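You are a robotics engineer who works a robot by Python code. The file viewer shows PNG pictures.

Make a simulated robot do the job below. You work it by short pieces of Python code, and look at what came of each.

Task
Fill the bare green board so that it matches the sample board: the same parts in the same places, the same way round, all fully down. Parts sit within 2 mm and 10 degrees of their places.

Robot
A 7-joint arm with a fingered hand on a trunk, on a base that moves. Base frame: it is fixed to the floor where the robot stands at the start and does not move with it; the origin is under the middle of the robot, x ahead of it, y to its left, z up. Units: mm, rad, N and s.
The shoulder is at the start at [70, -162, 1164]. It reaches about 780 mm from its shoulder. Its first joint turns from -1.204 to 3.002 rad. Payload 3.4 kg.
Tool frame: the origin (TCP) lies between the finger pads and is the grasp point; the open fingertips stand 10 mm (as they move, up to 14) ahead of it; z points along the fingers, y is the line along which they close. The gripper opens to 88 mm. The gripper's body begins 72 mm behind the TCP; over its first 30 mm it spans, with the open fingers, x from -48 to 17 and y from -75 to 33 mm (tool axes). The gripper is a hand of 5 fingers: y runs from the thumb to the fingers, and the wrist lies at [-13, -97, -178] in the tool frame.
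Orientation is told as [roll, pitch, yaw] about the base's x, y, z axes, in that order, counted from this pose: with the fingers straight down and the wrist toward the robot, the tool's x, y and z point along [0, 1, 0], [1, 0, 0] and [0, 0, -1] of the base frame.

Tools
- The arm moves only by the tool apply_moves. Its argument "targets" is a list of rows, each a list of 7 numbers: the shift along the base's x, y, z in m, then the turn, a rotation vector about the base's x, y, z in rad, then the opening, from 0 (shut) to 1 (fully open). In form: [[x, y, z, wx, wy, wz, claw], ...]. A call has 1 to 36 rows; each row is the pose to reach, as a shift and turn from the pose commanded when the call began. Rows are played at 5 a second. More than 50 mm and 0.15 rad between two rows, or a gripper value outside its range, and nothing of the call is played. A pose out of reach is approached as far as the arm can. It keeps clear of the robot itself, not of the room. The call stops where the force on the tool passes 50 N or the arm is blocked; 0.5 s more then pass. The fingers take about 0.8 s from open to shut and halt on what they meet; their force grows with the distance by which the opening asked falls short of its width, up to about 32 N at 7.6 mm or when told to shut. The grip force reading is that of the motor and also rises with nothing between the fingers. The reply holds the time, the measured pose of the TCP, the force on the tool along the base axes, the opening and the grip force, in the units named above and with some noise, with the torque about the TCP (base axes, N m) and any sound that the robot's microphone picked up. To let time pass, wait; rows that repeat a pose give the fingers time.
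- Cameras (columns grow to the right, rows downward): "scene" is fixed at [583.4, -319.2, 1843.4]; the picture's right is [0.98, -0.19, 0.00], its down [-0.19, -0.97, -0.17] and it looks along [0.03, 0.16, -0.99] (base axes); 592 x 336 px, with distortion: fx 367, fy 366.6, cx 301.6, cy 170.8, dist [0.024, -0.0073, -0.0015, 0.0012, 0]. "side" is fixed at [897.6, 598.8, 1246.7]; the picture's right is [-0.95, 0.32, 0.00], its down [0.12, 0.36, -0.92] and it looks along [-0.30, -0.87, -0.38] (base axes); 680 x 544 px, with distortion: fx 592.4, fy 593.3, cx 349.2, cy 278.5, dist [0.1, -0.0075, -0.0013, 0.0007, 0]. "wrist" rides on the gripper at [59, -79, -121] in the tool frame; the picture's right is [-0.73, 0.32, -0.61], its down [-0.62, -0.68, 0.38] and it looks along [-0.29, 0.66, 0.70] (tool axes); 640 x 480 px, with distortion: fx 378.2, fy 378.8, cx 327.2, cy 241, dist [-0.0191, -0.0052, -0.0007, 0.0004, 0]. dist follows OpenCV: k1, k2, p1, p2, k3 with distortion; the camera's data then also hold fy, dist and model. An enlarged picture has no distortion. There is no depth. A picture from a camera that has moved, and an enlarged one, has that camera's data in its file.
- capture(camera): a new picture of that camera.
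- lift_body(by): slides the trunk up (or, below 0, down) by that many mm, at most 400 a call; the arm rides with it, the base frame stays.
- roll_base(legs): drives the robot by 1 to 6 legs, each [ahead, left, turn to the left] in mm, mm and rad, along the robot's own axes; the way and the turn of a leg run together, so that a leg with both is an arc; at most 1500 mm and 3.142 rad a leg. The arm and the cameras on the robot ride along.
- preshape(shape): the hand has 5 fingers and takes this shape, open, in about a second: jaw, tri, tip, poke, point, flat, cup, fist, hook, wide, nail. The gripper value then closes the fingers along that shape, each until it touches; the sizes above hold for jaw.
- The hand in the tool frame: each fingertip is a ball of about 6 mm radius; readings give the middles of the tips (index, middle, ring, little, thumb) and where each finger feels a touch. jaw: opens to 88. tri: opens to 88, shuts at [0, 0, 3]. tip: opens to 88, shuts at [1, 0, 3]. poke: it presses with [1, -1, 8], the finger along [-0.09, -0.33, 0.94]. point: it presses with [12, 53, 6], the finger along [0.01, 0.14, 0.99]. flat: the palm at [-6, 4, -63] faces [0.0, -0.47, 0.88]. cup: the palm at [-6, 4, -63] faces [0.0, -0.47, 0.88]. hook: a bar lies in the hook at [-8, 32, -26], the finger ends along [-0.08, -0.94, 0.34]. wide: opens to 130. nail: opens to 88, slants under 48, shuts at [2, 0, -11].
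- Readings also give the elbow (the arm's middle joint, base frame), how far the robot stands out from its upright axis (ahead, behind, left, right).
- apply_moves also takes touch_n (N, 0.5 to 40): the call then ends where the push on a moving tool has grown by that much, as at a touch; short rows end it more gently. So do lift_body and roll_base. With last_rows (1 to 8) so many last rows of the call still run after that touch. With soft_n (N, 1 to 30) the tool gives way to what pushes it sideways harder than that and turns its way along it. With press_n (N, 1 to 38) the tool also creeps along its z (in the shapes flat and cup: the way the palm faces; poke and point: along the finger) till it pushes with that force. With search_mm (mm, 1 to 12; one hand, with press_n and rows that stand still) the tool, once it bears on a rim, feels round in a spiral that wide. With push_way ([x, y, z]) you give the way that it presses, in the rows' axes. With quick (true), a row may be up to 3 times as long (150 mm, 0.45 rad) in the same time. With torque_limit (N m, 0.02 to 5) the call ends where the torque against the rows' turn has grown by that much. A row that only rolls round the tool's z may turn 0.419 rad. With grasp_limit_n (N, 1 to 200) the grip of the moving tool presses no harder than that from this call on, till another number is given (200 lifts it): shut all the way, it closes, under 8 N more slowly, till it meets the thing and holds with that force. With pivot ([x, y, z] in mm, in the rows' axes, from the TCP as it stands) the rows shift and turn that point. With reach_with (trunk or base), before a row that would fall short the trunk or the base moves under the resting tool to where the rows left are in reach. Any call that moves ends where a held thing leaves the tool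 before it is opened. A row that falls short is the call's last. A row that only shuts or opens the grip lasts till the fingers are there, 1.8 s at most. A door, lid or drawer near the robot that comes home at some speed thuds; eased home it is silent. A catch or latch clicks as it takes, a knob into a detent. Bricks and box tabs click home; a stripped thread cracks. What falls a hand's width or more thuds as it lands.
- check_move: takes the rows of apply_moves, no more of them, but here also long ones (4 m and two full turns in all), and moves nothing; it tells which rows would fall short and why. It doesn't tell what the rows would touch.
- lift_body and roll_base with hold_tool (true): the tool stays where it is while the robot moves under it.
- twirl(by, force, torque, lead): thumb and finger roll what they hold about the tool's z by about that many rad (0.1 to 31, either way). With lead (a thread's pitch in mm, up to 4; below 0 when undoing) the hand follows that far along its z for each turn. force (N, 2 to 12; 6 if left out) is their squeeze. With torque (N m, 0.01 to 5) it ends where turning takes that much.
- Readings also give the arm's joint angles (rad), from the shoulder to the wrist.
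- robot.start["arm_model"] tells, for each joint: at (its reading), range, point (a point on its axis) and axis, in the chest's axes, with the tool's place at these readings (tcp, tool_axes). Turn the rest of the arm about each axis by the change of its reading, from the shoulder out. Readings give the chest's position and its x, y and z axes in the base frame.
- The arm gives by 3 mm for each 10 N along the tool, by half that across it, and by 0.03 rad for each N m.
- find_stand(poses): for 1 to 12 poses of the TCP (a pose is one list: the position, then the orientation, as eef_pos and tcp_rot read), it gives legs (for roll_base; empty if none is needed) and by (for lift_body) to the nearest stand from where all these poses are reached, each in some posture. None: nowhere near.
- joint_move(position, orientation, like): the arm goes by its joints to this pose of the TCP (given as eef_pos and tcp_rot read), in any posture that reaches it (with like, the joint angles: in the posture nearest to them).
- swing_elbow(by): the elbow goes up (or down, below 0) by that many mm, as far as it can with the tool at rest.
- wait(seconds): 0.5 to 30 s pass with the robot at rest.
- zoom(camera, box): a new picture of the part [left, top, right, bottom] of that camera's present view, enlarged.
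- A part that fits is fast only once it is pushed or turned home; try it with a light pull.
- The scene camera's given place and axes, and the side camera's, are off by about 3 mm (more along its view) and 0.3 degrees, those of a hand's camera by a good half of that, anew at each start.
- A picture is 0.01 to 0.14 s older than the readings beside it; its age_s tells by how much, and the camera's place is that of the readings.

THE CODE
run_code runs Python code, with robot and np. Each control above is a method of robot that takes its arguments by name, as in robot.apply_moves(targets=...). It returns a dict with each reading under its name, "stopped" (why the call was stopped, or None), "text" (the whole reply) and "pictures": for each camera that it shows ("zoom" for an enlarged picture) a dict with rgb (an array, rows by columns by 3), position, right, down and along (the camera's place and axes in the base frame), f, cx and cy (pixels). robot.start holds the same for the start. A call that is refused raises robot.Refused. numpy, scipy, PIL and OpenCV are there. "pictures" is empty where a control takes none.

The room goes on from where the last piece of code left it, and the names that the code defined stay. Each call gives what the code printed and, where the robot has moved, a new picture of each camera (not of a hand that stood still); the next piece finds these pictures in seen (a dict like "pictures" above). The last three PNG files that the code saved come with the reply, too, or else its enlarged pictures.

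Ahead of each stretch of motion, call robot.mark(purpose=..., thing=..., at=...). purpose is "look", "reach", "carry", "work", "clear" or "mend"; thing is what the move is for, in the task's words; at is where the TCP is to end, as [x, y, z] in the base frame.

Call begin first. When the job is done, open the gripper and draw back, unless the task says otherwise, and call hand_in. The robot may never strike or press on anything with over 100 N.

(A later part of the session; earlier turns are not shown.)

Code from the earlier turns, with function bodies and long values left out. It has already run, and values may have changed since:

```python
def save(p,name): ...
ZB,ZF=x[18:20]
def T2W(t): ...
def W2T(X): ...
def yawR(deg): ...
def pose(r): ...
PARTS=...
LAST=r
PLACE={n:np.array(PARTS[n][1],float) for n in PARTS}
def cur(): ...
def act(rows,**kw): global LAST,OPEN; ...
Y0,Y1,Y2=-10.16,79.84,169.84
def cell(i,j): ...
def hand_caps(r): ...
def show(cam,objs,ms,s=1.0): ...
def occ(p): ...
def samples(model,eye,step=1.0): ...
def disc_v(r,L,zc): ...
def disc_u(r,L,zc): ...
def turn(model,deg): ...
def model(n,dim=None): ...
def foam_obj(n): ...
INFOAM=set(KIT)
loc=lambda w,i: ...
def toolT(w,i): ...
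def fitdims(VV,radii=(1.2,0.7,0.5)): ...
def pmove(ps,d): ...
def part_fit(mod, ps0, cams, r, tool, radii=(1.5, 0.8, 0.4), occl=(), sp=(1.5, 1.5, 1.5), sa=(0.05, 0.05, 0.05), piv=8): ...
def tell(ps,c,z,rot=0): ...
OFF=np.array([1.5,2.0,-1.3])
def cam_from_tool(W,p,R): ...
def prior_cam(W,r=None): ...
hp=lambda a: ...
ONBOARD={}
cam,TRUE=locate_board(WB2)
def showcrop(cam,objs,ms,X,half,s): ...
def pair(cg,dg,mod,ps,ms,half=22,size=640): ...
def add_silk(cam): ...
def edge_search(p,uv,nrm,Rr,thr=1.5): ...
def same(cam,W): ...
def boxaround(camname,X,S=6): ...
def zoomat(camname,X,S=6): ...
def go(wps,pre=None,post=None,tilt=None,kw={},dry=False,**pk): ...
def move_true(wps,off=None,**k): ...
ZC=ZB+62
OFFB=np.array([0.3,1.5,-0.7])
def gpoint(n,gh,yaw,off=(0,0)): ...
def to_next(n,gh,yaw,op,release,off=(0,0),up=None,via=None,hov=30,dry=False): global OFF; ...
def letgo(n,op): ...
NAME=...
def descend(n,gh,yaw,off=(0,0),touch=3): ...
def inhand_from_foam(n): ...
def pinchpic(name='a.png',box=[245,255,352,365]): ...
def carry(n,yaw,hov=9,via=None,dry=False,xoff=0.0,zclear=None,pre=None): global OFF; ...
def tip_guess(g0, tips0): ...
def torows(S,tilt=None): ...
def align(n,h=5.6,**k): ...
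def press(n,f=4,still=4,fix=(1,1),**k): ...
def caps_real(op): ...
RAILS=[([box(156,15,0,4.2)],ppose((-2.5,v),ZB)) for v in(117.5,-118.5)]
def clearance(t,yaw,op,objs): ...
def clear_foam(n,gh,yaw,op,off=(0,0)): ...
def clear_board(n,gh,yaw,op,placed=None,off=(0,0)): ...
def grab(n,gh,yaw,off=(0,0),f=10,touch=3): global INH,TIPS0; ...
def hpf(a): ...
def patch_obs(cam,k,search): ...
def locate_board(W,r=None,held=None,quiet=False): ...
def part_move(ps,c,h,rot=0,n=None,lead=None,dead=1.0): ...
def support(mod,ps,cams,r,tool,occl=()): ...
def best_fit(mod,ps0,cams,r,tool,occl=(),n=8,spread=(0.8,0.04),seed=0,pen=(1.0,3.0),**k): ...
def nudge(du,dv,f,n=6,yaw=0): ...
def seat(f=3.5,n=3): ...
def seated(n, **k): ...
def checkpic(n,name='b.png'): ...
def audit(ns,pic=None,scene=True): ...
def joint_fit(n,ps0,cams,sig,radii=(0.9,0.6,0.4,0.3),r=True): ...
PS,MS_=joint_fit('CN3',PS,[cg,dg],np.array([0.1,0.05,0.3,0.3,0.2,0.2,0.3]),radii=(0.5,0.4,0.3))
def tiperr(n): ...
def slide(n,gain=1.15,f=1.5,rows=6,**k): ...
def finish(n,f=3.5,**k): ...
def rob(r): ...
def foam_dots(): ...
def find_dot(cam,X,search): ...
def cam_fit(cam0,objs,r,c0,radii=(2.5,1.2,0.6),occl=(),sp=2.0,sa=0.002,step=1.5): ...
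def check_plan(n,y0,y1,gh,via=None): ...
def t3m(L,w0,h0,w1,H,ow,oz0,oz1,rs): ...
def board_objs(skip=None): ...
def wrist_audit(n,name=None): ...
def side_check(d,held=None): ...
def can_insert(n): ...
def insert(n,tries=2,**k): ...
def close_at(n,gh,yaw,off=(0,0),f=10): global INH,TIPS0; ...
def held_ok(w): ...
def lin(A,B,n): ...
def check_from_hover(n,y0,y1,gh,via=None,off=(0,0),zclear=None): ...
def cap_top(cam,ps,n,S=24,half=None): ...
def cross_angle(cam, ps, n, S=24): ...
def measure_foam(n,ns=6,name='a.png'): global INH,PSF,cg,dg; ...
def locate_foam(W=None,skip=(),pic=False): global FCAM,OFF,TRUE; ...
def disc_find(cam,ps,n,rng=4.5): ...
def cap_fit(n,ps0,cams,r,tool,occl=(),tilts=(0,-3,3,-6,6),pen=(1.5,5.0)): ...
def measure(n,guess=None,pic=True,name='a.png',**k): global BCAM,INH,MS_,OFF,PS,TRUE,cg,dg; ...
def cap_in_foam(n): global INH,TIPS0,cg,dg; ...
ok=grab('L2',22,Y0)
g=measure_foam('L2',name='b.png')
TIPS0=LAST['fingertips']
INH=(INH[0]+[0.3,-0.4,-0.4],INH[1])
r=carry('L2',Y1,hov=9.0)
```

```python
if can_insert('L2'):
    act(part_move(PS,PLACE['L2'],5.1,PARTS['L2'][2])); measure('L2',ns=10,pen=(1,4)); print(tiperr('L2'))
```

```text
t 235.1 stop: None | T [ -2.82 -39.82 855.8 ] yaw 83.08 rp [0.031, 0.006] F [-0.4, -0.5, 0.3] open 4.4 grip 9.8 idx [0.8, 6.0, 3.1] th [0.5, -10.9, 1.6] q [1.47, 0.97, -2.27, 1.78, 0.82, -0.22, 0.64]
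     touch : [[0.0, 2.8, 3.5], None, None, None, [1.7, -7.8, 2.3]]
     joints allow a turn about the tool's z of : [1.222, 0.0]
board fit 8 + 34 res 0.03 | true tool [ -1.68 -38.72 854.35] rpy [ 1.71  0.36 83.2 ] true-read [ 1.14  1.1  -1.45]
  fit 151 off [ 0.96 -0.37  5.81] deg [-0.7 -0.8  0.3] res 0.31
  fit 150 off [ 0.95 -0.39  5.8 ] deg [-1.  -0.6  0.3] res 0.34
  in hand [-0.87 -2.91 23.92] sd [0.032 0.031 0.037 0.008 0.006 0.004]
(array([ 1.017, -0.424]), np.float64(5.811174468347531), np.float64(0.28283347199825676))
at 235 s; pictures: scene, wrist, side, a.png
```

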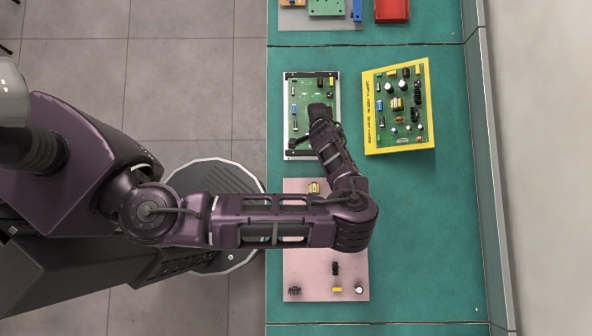

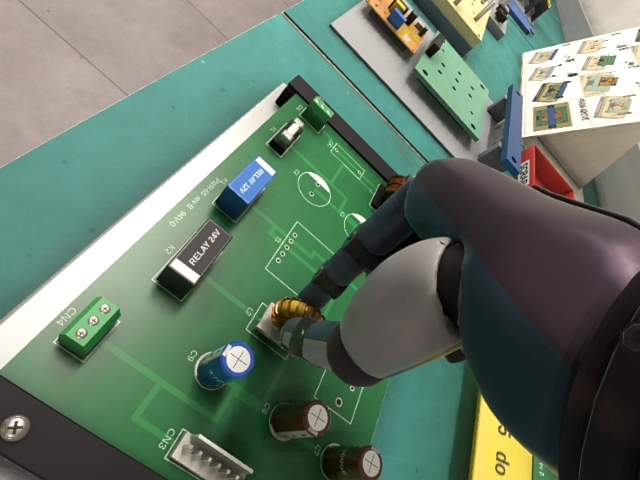

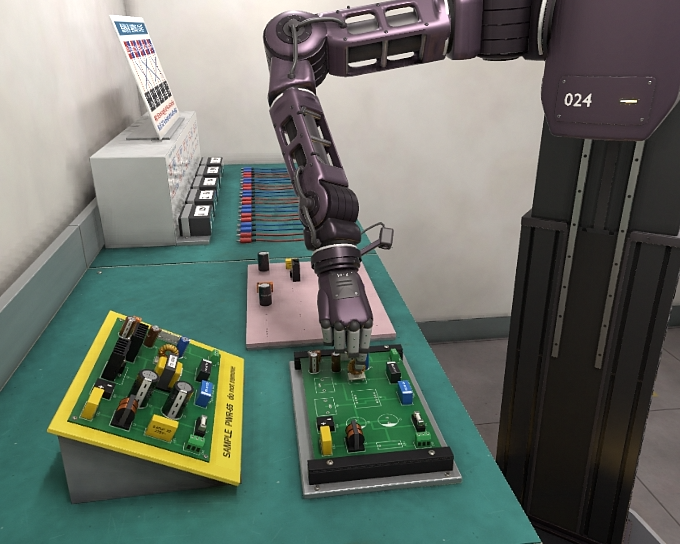

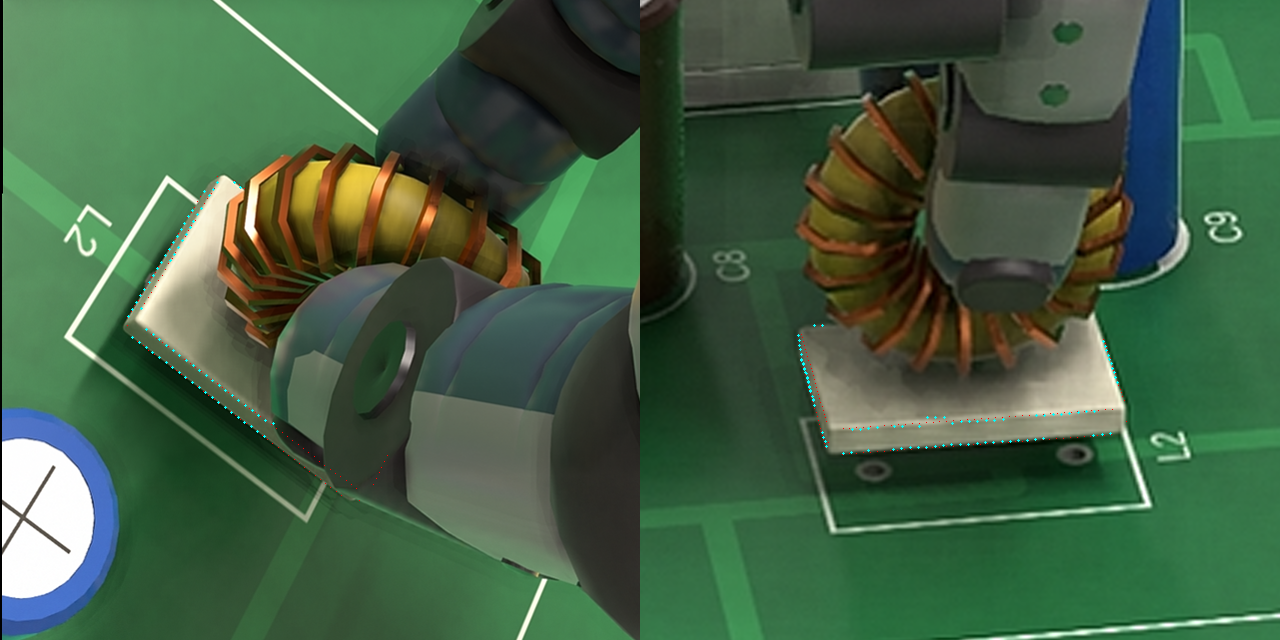

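```python
slide('L2',gain=1.05,ns=10,pen=(1,4)); print(tiperr('L2')); finish('L2',ns=10,pen=(1,4)); print(tiperr('L2'))
```

```text
t 236.8 stop: None | T [ -3.53 -39.85 851.9 ] yaw 83.14 rp [0.032, 0.009] F [0.1, 0.3, 0.0] open 4.4 grip 9.5 idx [0.8, 6.0, 3.1] th [0.3, -10.5, 1.9] q [1.45, 0.97, -2.26, 1.78, 0.8, -0.22, 0.64]
     mean force : [-0.25, 0.41, 0.04]
     touch : [[0.5, 2.4, 3.4], None, None, None, [-0.9, -7.5, 2.1]]
     joints allow a turn about the tool's z of : [1.222, 0.0]
board fit 8 + 33 res 0.02 | true tool [ -2.72 -38.66 851.19] rpy [ 1.71  0.42 83.2 ] true-read [ 0.8   1.19 -0.71]
  fit 149 off [ 0.14 -0.05  2.66] deg [-0.3 -0.7  1.9] res 0.24
  fit 149 off [ 0.14 -0.05  2.66] deg [-0.4 -0.7  1.9] res 0.26
  in hand [-1.11 -2.65 23.9 ] sd [0.026 0.031 0.035 0.009 0.005 0.003]
(array([ 0.185, -0.067]), np.float64(2.6575126533433604), np.float64(1.8558711929508804))
t 237.9 stop: None | T [ -2.52 -40.38 848.5 ] yaw 83.14 rp [0.028, 0.005] F [-0.2, -1.0, 3.3] open 4.5 grip 10.1 idx [0.8, 6.0, 3.1] th [0.3, -10.5, 1.9] q [1.43, 0.97, -2.24, 1.77, 0.8, -0.22, 0.64]
     mean force : [0.46, -0.1, 1.53]
     touch : [[1.6, 2.8, 3.9], None, None, None, [-0.3, -7.0, 2.1]]
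     joints allow a turn about the tool's z of : [1.222, 0.0]
board fit 8 + 31 res 0.03 | true tool [ -3.06 -38.49 848.31] rpy [ 1.66  0.37 83.2 ] true-read [-0.55  1.89 -0.19]
  fit 109 off [-0.32  0.09  0.13] deg [-0.6  0.1  2.1] res 0.17
  fit 109 off [-0.32  0.09  0.13] deg [-0.6  0.1  2.1] res 0.17
  in hand [-0.97 -2.69 23.55] sd [0.027 0.03  0.041 0.008 0.006 0.004]
(array([-0.325,  0.05 ]), np.float64(0.13252299722296357), np.float64(2.128797229892672))
at 238 s; pictures: scene, wrist, side, a.png
```

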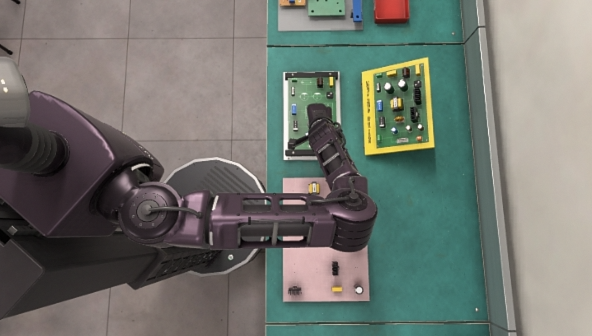

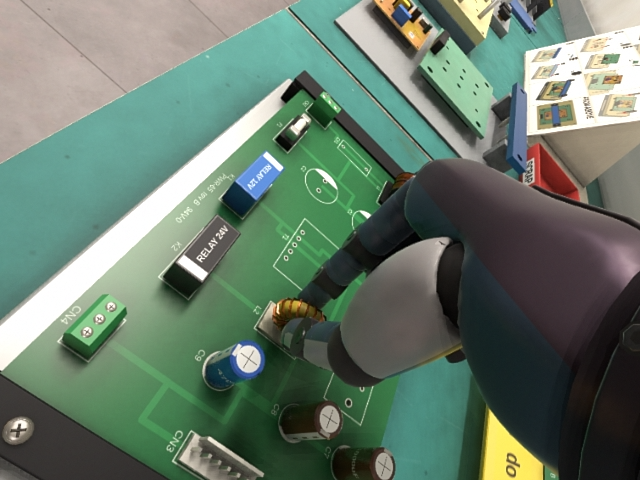

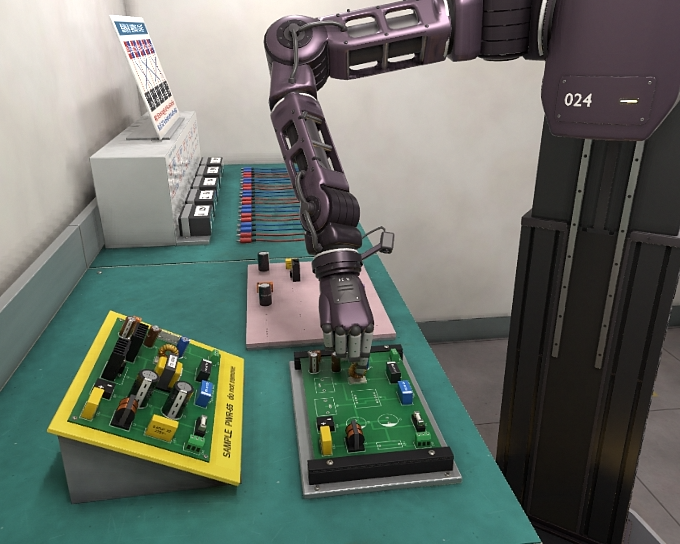

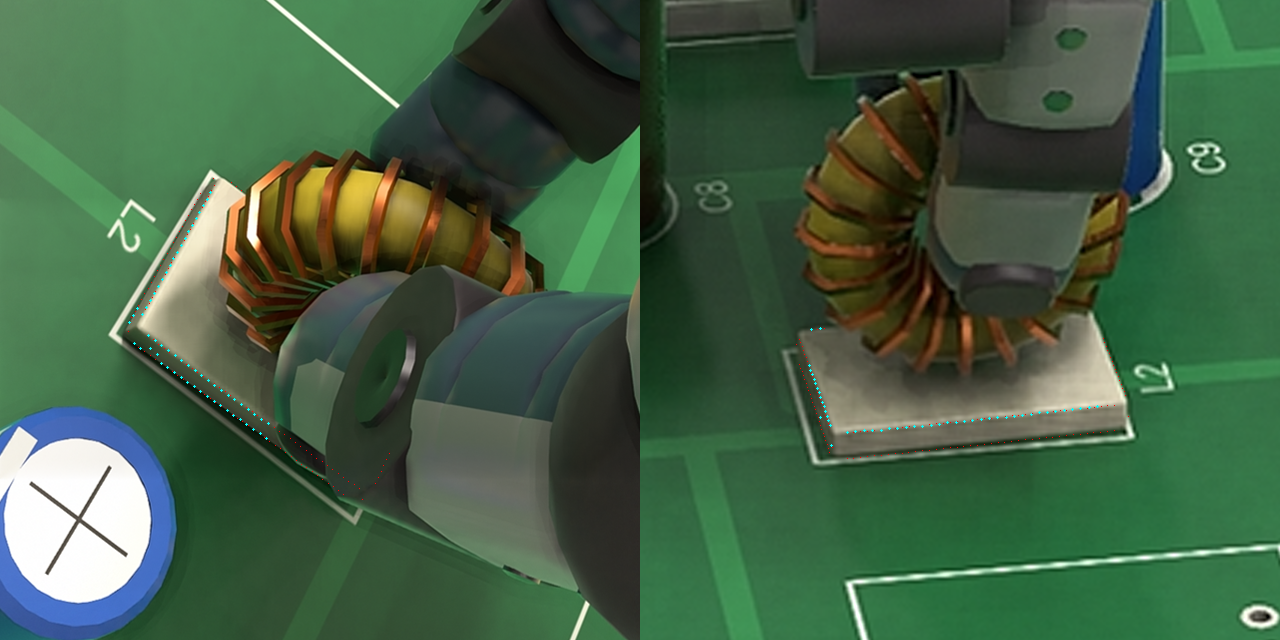

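```python
placed=list(ONBOARD)+['L2']
for y in(Y0,Y1,Y2):
    for gh in(22,26): print('T1',y,gh,check_plan('T1',y,y,gh)[:140],'\n    board',clear_board('T1',gh,y,37 if y!=Y1 else 41,placed=placed))
for n,y0,y1,gh in[('Q1',Y0,Y1,29),('Q1',Y1,Y2,29),('D5',Y0,Y0,29),('D5',Y1,Y1,29),('D5',Y2,Y2,29)]: print(n,y0,y1,check_plan(n,y0,y1,gh)[:140])
Z=zoomat('side',T2W([*cell(1,0),ZF+15])); save(Z['rgb'],'a.png')
```

```text
T1 -10.16 22 row 5, 6 (row 5: joint 3, 6 at its end (1 is at the shoulder); short by 19.0 mm and 0.017 rad; another posture of the arm reaches the last p 
    board [(10.3, 'K1'), (23.7, 'K2'), (25.2, 'L2')]
T1 -10.16 26 row 5, 6 (row 5: joint 3, 6 at its end (1 is at the shoulder); short by 27.0 mm and 0.017 rad; another posture of the arm reaches the last p 
    board [(12.1, 'K1'), (24.8, 'K2'), (28.8, 'L2')]
T1 79.84 22 every row is in reach
fingertips at the last pose, as now be 
    board [(0.1, 'L2'), (28.5, 'C9'), (31.0, 'K2')]
T1 79.84 26 every row is in reach
fingertips at the last pose, as now be 
    board [(1.3, 'L2'), (30.0, 'C9'), (31.8, 'K2')]
T1 169.84 22 every row is in reach
fingertips at the last pose, as now be 
    board [(11.9, 'K1'), (24.2, 'K2'), (30.4, 'L2')]
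T1 169.84 26 every row is in reach
fingertips at the last pose, as now be 
    board [(13.9, 'K1'), (25.8, 'K2'), (30.4, 'L2')]
Q1 -10.16 79.84 every row is in reach
fingertips at the last pose, as now be
Q1 79.84 169.84 every row is in reach
fingertips at the last pose, as now be
D5 -10.16 -10.16 every row is in reach
fingertips at the last pose, as now be
D5 79.84 79.84 every row is in reach
fingertips at the last pose, as now be
D5 169.84 169.84 row 8, 9, 10 (row 8: joint 1, 5 at its end (1 is at the shoulder); short by 99.0 mm and 0.0 rad; another posture of the arm reaches the last
at 238 s; pictures: scene, wrist, side, a.png
```

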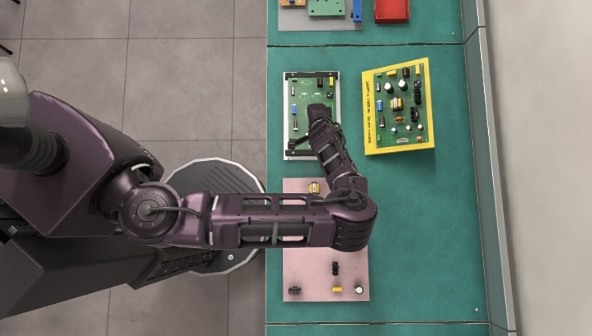

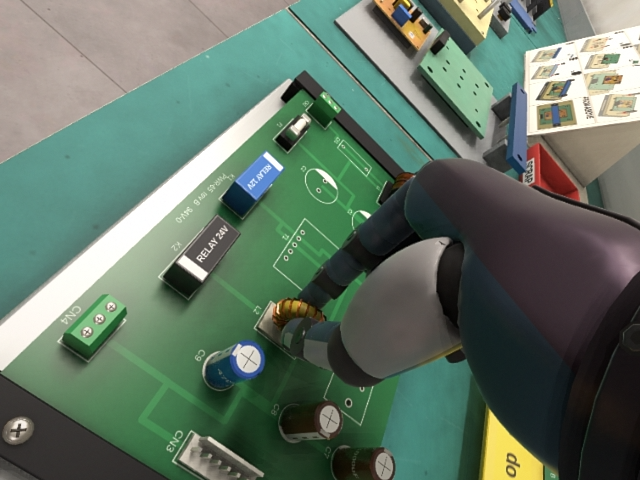

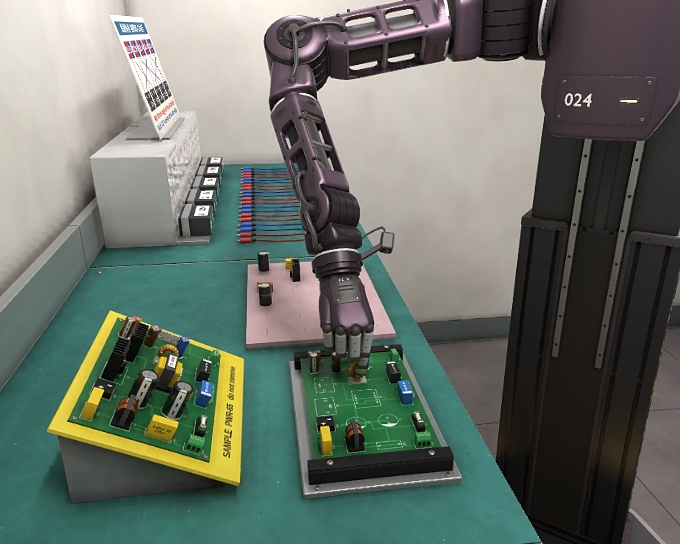

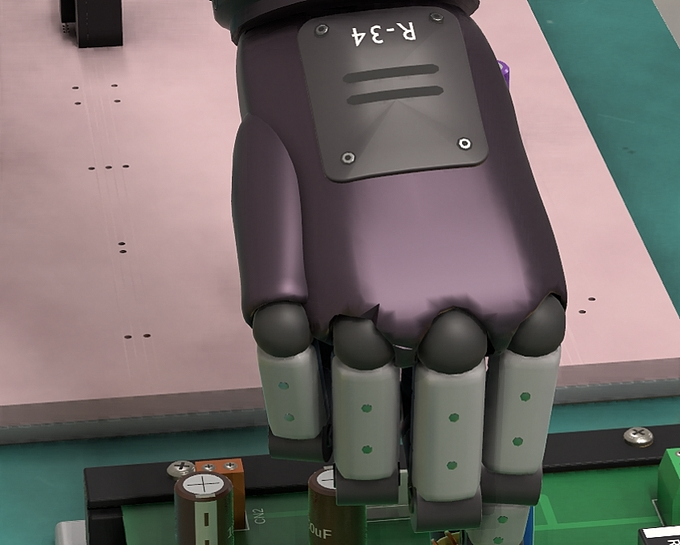

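```python
def check_path(W):
    t,y=cur(); c=robot.check_move(targets=torows(np.array([[*w[:4],30] for w in W]))); return (c.get('would fall short') or c['text'][:24])[:150]
def approach_pts(n,gh,y0,off=(0,0),zc=None,zf=None):
    t,y=cur(); g=gpoint(n,gh,y0,off); zc=zc or ZC; zf=zf or max(ZF+62,g[2]+42); A=np.array([t[0],t[1],zc,y]); B=np.array([g[0],g[1],zf,y0])
    return [tuple(A+(B-A)*s) for s in np.linspace(0,1,7)]+[(g[0],g[1],g[2]+30,y0),(*g,y0)]
g=gpoint('T1',22,Y0); b=PLACE['T1']; dz=25
for lift,v1,du in [(58,-150,0),(30,-150,0),(30,-150,25),(20,-150,25),(20,-150,45)]:
    W=approach_pts('T1',22,Y0)+[(g[0],g[1],g[2]+lift,Y0),((2*g[0]+du)/2,(g[1]+v1)/2,(g[2]+lift+ZB+dz+44)/2,Y0),(g[0]+du,v1,ZB+dz+44,Y0),(g[0]+du/2,-70,ZB+dz+46,Y0),(b[0],b[1],ZB+dz+46,Y0),(b[0],b[1],ZB+dz,Y0)]
    print(lift,v1,du,check_path(W))
print(RAILS[1])
```

```text
58 -150 0 row 10, 11 (row 10: joint 3, 6 at its end (1 is at the shoulder); short by 27.0 mm and 0.017 rad; another posture of the arm reaches the last pose; wi
30 -150 0 row 11 (row 11: joint 3, 6 at its end (1 is at the shoulder); short by 40.0 mm and 0.017 rad; another posture of the arm reaches the last pose; with r
30 -150 25 every row is in reach
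fi
20 -150 25 every row is in reach
fi
20 -150 45 every row is in reach
fi
([('P', array([[-78. ,  -7.5,   0. ],
       [ 78. ,  -7.5,   0. ],
       [ 78. ,   7.5,   0. ],
       [-78. ,   7.5,   0. ],
       [-78. ,  -7.5,   4.2],
       [ 78. ,  -7.5,   4.2],
       [ 78. ,   7.5,   4.2],
       [-78. ,   7.5,   4.2]]))], (array([ 656.636, -106.201,  824.627]), array([[ 0.984,  0.176,  0.   ],
       [-0.176,  0.984,  0.   ],
       [ 0.   ,  0.   ,  1.   ]])))
at 238 s; pictures: scene, wrist, side
```

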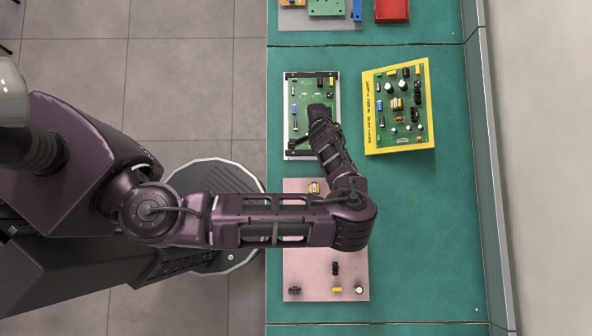

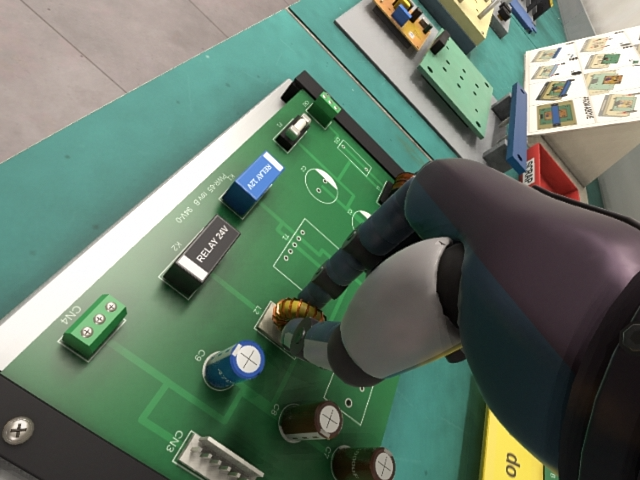

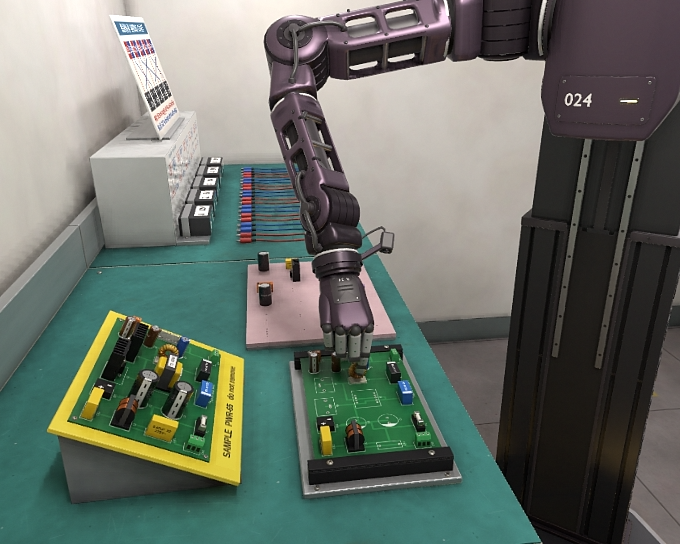

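```python
letgo('L2',18)
r=to_next('T1',21,Y0,43,18)
if r:
    Z=zoomat('side',T2W([*cell(1,0),ZF+15])); save(Z['rgb'],'a.png')
```

```text
t 239.3 stop: None | T [ -4.12 -41.07 847.3 ] yaw 83.08 rp [0.032, 0.008] F [1.0, 0.7, 0.4] open 19.8 grip 0.0 idx [-0.2, 14.8, 3.0] th [-0.3, -15.5, 2.7] q [1.43, 0.97, -2.24, 1.77, 0.79, -0.22, 0.64]
     mean force : [0.05, -0.16, 1.03]
     joints allow a turn about the tool's z of : [1.222, 0.0]
NOT MOVED 16 row 15, 16 (row 15: joint 3, 6 at its end (1 is at the shoulder); short by 9.0 mm and 0.07 rad; another posture of the arm reaches the last pose; with reach_with the robot looks for a place from which the rows are in reach)
at 239 s; pictures: scene, wrist, side
```

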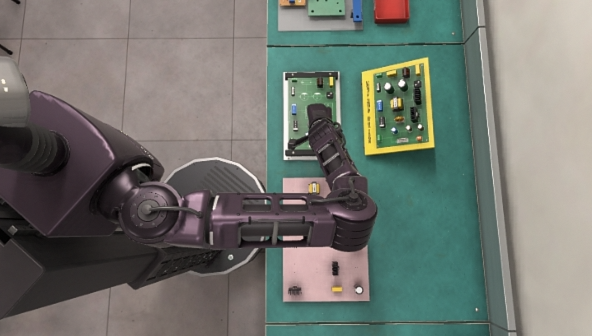

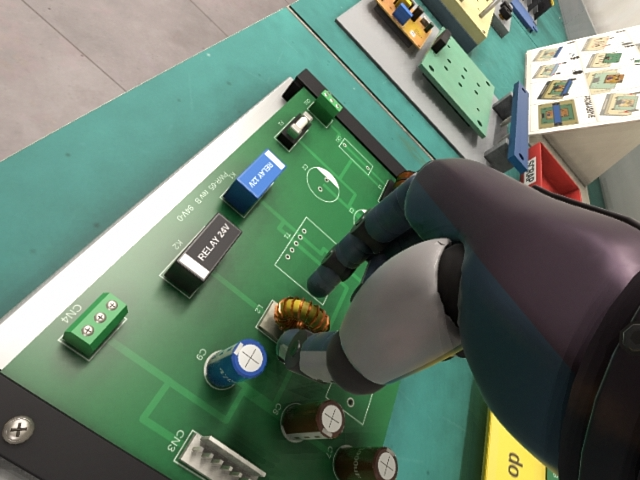

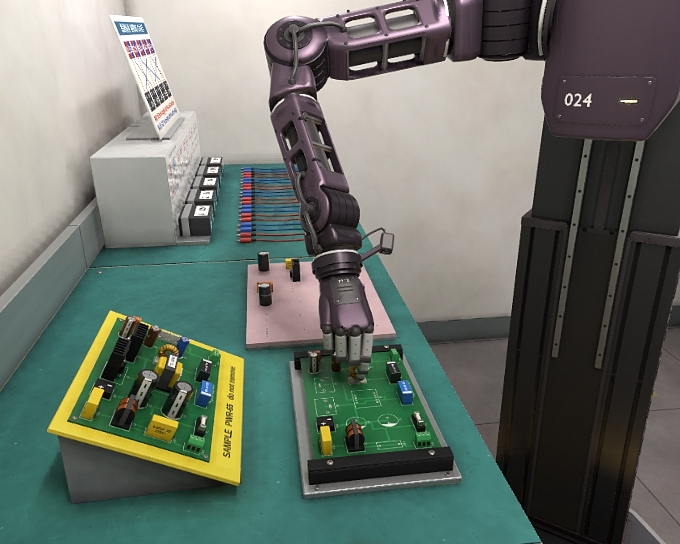

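```python
for y,hov in[(Y2,30),(Y0,22),(Y0+4,30),(Y0+4,22)]:
    print(y,hov); to_next('T1',21,y,43,18,hov=hov,dry=True)
g=gpoint('T1',21,Y2); dz=24
W=approach_pts('T1',21,Y2)+[(g[0],g[1],g[2]+58,Y2),(g[0],-150,ZB+dz+48,Y2),(g[0],-70,ZB+dz+50,Y2),(b[0],b[1],ZB+dz+50,Y2),(b[0],b[1],ZB+dz+20,Y2),(b[0],b[1],ZB+dz-2,Y2)]
print(check_path(W))
gq=gpoint('Q1',29,Y0); A=np.array([b[0],b[1],ZC+10,Y2]); B=np.array([gq[0],gq[1],ZF+75,Y0])
print(check_path(W+[tuple(A+(B-A)*s) for s in np.linspace(0,1,8)]+[(*gq,Y0)]))
B=np.array([gq[0],gq[1],ZF+75,Y1])
print(check_path(W+[tuple(A+(B-A)*s) for s in np.linspace(0,1,8)]+[(*gq,Y1)]))
print(robot.start['arm_model'])
```

```text
169.84 30
ok 15
-10.16 22
NOT MOVED 16 row 15 (row 15: joint 3, 6 at its end (1 is at the shoulder); short by 10.0 mm and 0.07 rad; another posture of the arm reaches the last pose; with reach_with the robot looks for a place from which the rows are in reach)
-6.16 30
ok 15
-6.16 22
ok 16
every row is in reach
fi
row 24 (row 24: joint 2, 3 at its end (1 is at the shoulder); short by 21.0 mm and 0.0 rad; another posture of the arm reaches the last pose; with rea
every row is in reach
fi
{'at': [1.82771, 1.37357, -1.53729, 2.45603, 1.25105, -1.41337, 1.10811], 'range': [[-1.15192, 2.96706], [-0.40143, 2.56563], [-2.56563, 2.56563], [0.03491, 2.51327], [-2.86234, 2.86234], [-1.41372, 1.41372], [-3.00197, 3.00197]], 'point': [[69.8, -92.6, 0.2], [69.8, -159.2, 0.4], [87.3, -250.1, 5.2], [155.1, -456.5, 24.4], [216.7, -396.1, 43.1], [296.2, -239.3, 67.6], [329.3, -239.4, 23.6]], 'axis': [[0.0, -1.0, 0.0021], [0.2543, -0.0021, -0.9671], [0.1895, -0.9805, 0.0519], [-0.286, -0.0045, 0.9582], [0.4479, 0.8834, 0.1379], [0.7143, -0.4463, 0.5391], [0.6013, -0.0027, -0.799]], 'slides': [False, False, False, False, False, False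, False], 'tcp': [393.0, -227.2, -110.4], 'tool_axes': [[0.0016, 1.0, -0.0022], [1.0, -0.0016, -0.0006], [-0.0006, -0.0021, -1.0]]}
at 239 s; pictures: scene, wrist, side
```

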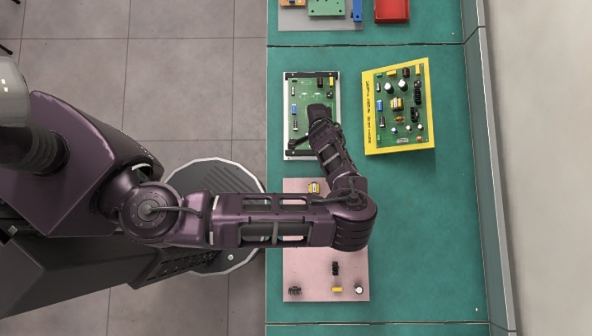

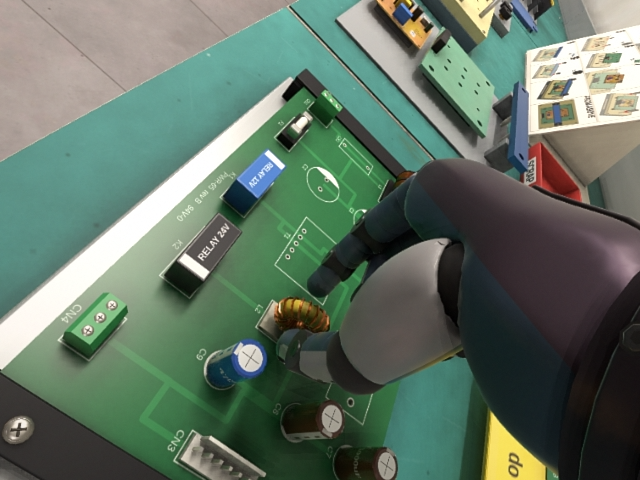

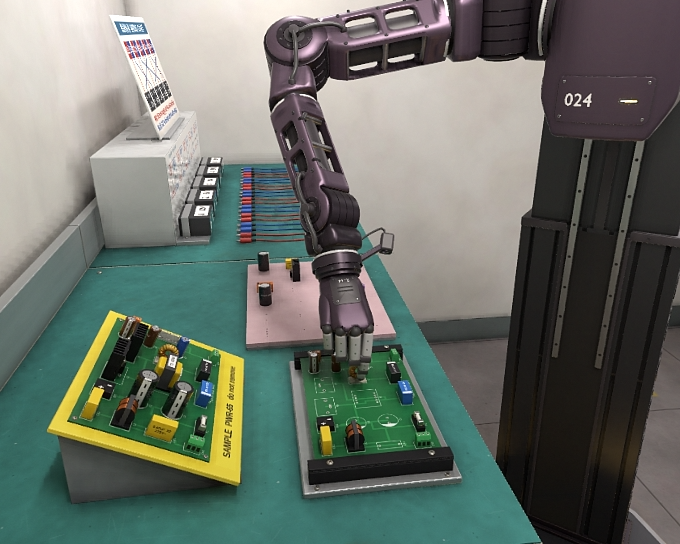

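```python
r=to_next('T1',21,-5,43,18)
if r:
    Z=zoomat('side',T2W([*cell(1,0),ZF+15])); save(Z['rgb'],'a.png')
    t,y=cur()
    for yy in(Y0,-8,-6):
        g=gpoint('T1',21,yy); print(yy,check_path([(g[0],g[1],g[2]+15,(y+yy)/2),(*g,yy),(g[0],g[1],g[2]+20,yy),(g[0]+10,-185,ZB+50,yy+5),(g[0]+15,-150,ZB+70,yy+10),(g[0]+8,-70,ZB+72,yy+5),(b[0],b[1],ZB+72,yy),(b[0],b[1],ZB+22,yy)]))
```

```text
15 rows
t 242.7 stop: None | T [  -0.33 -222.65  867.  ] yaw -5.16 rp [0.004, 0.008] F [-0.4, -1.1, 0.0] open 41.8 grip 0.0 idx [-0.3, 27.4, 2.6] th [0.2, -27.6, 2.2] q [1.48, 1.21, -2.51, 2.35, 0.2, -1.41, 2.45]
     joints allow a turn about the tool's z of : [0.0, -1.222]
foam fit [-0.85 -1.03  0.16 -1.63 -1.89  3.07] res 0.24 (337, 16) [529, 529] | true tool [   0.74 -221.71  866.2 ] rpy [ 0.15  0.34 -4.98] true-read [ 1.07  0.94 -0.8 ]
-10.16 every row is in reach
fi
-8 every row is in reach
fi
-6 every row is in reach
fi
at 243 s; pictures: scene, wrist, side, f.png, a.png
```

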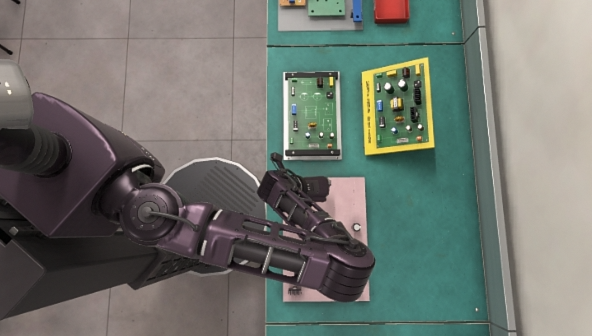

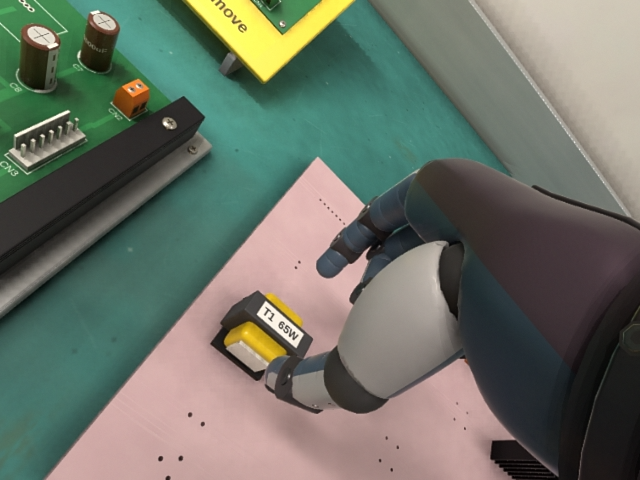

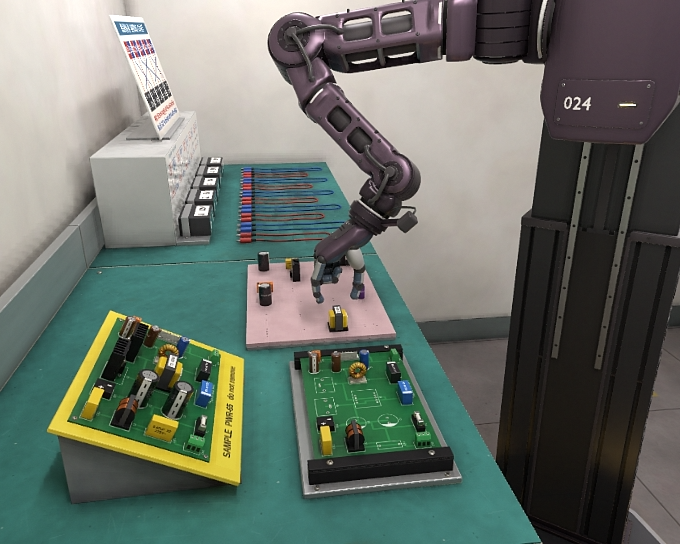

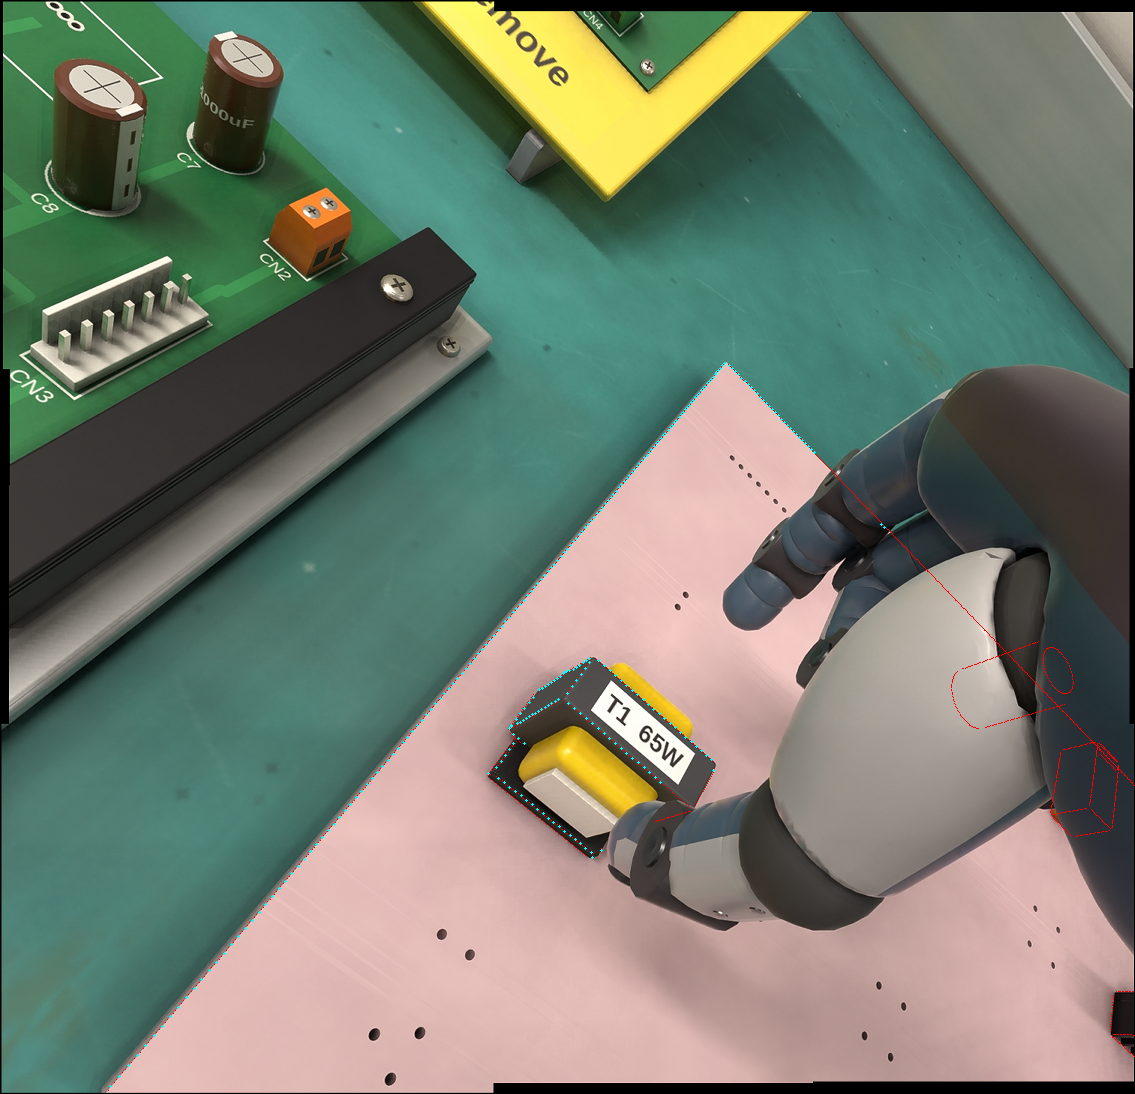

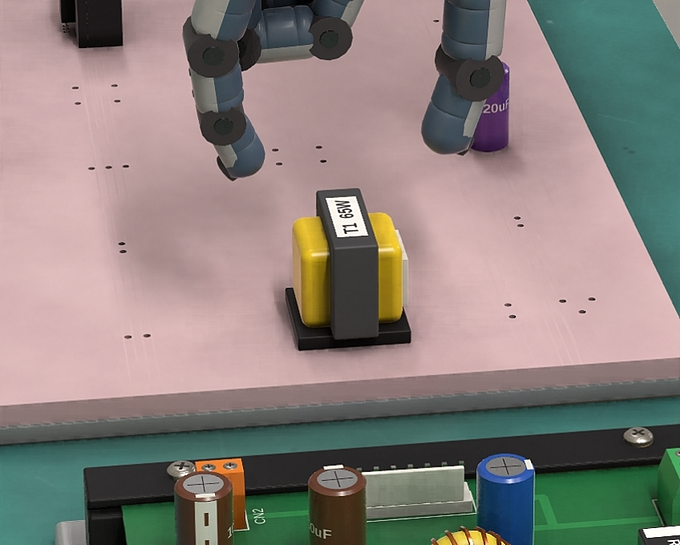

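```python
ok=grab('T1',20.5,-9); print(ok, LAST.get('touch'), INH[0])
```

```text
6 rows
t 244.5 stop: None | T [  -0.27 -222.44  834.1 ] yaw -8.94 rp [0.003, -0.005] F [-0.7, 0.0, -0.2] open 41.5 grip 0.0 idx [-0.3, 27.4, 2.6] th [0.2, -27.6, 2.2] q [1.41, 1.07, -2.56, 2.25, 0.21, -1.41, 2.64]
     joints allow a turn about the tool's z of : [0.0, -1.396]
foam fit [ 0.47  0.83  0.99 -2.88  2.42  0.2 ] res 0.14 (459, 11) [591, 591] | true tool [   0.9  -220.97  834.33] rpy [-0.01 -0.17 -8.93] true-read [1.16 1.46 0.23]
grasp error in tool axes [0.33 0.83 0.34]
t 246.4 stop: None | T [  -0.25 -222.53  834.1 ] yaw -8.94 rp [0.001, -0.005] F [-0.3, -0.3, 0.8] open 22.9 grip 9.6 idx [1.4, 16.5, 3.5] th [-0.2, -17.2, 2.0] q [1.41, 1.07, -2.56, 2.25, 0.21, -1.41, 2.64]
     mean force : [-0.04, 0.2, 0.16]
     touch : [[0.8, 13.1, 3.3], None, None, None, [0.3, -14.3, 2.1]]
     joints allow a turn about the tool's z of : [0.0, -1.396]
True [[0.8, 13.1, 3.3], None, None, None, [0.3, -14.3, 2.1]] [-0.324 -1.303 23.162]
at 246 s; pictures: scene, wrist, side, a.png
```

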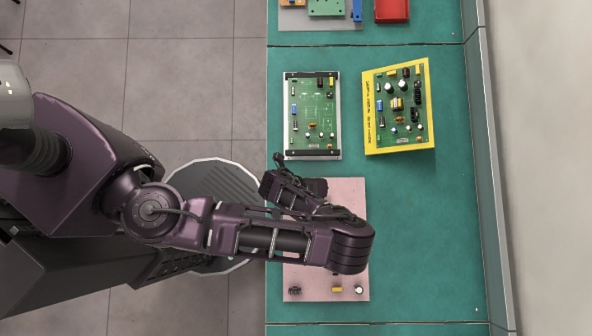

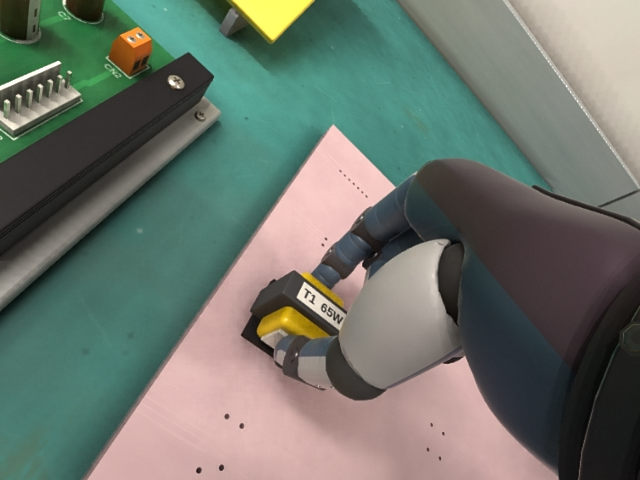

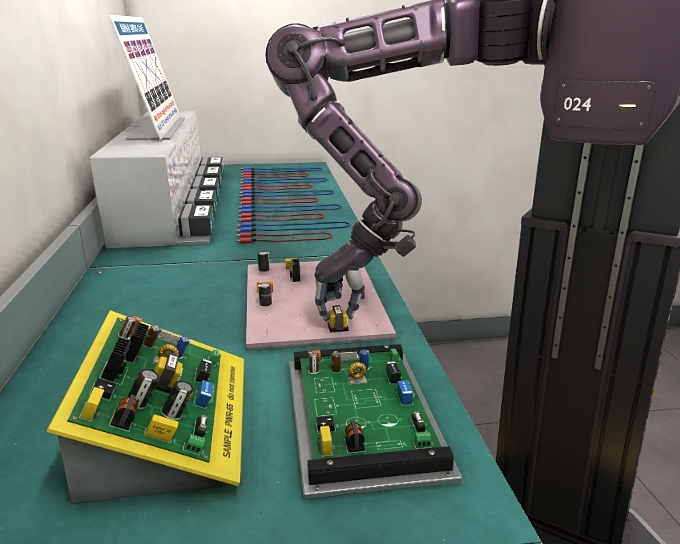

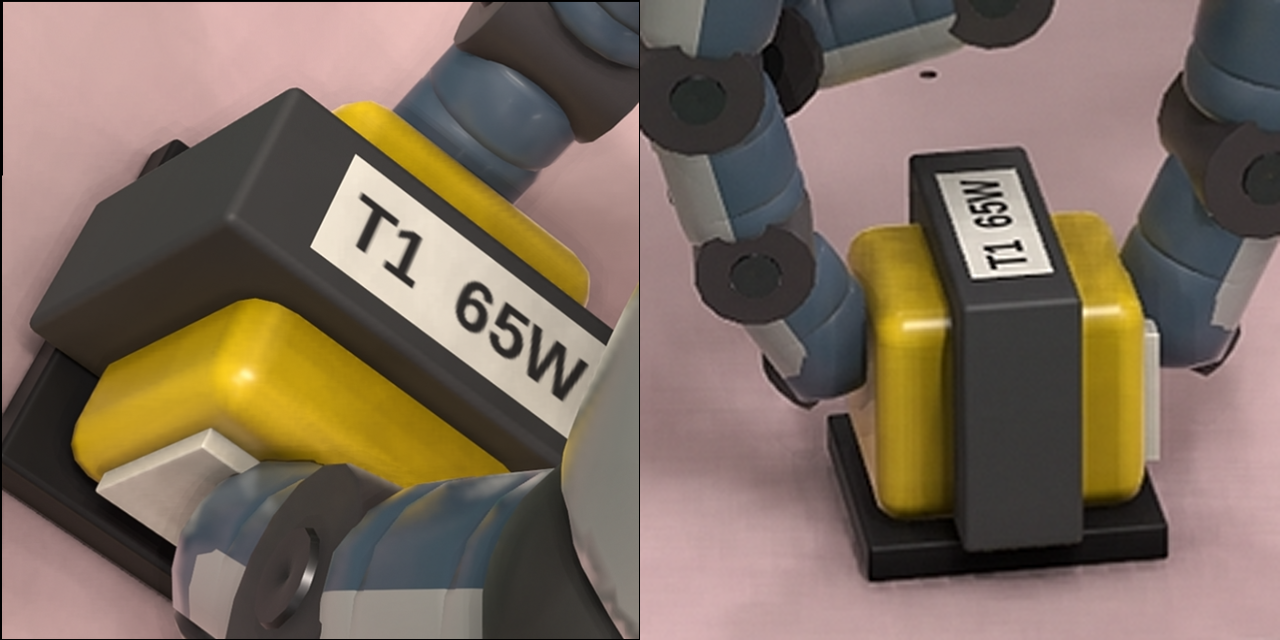

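```python
def carry2(n,yaw,via,hov=8.5,zclear=48,lift=22,dry=False):
    global OFF
    b=PLACE[n]; t=W2T(TRUE[0]); y=cur()[1]; Rn=yawR(yaw); gi=INH[0]; end=W2T(T2W([*b,ZB+hov])-Rn@gi); dz=gi[2]
    if not dry: robot.mark(purpose='carry',thing=NAME[n],at=(T2W([*b,ZB])-Rn@gi).round(1).tolist())
    r=move_true([(t[0],t[1],t[2]+lift,y,0)]+via+[(end[0],end[1],ZB+dz+zclear,yaw,0),(*end,yaw,0)],off=OFFB,smooth=10,dry=dry)
    if r is not None and not dry: INFOAM.discard(n); OFF=OFFB.copy()
    return r
via=[(14,-140,ZB+23+46,0,0)]
rows=carry2('T1',-9,via,dry=True,lift=26)
if rows:
    p,R=pose(LAST); print(np.array([W2T(TRUE[0]+np.array(q[:3])*1000)-[0,0,ZB+23.2] for q in rows]).round(1))
    r=carry2('T1',-9,via,lift=26)
    if r: measure('T1',tip_guess(INH,TIPS0),ns=10,wbox=[225,240,365,400]); print(tiperr('T1'))
```

```text
ok 11
[[   1.  -220.6   -1.8]
 [   2.2 -213.6   14.1]
 [   6.5 -188.6   26.2]
 [  12.5 -153.1   41. ]
 [  12.3 -121.4   47. ]
 [   6.8  -80.5   47.6]
 [   1.4  -39.9   48.3]
 [  -2.5  -11.2   48.1]
 [  -4.    -0.3   40.2]
 [  -4.2    1.    19.8]
 [  -4.2    1.     9.4]]
11 rows
t 247.3 stop: None | T [  -0.3  -218.28  858.1 ] yaw -8.48 rp [0.002, 0.007] F [-0.2, 0.5, -0.2] open 22.9 grip 10.0 idx [1.4, 16.5, 3.5] th [-0.2, -17.2, 2.0] q [1.49, 1.13, -2.55, 2.32, 0.25, -1.42, 2.56]
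     touch : [[1.7, 12.9, 3.4], None, None, None, [0.5, -13.0, 2.6]]
     out of reach, approached as far as the arm can : row 2 (row 2: joint 3, 6 at its end (1 is at the shoulder); short by 8.0 mm and 0.017 rad)
     joints allow a turn about the tool's z of : [0.0, -1.222]
board fit 0 + 5 res 0.06 | true tool [   2.   -217.65  856.19] rpy [ 0.08  0.4  -8.36] true-read [ 2.3   0.63 -1.91]
  fit 584 off [   6.59 -218.36    8.67] deg [-0.1  0.2  1.8] res 0.38
  fit 570 off [   6.58 -218.12    8.53] deg [1.3 0.3 2.1] res 0.46
  in hand [-0.09 -1.55 22.9 ] sd [0.015 0.025 0.021 0.001 0.001 0.001]
(array([   6.571, -218.369]), np.float64(8.670082673523666), np.float64(1.7562583463186643))
at 247 s; pictures: scene, wrist, side, a.png
```

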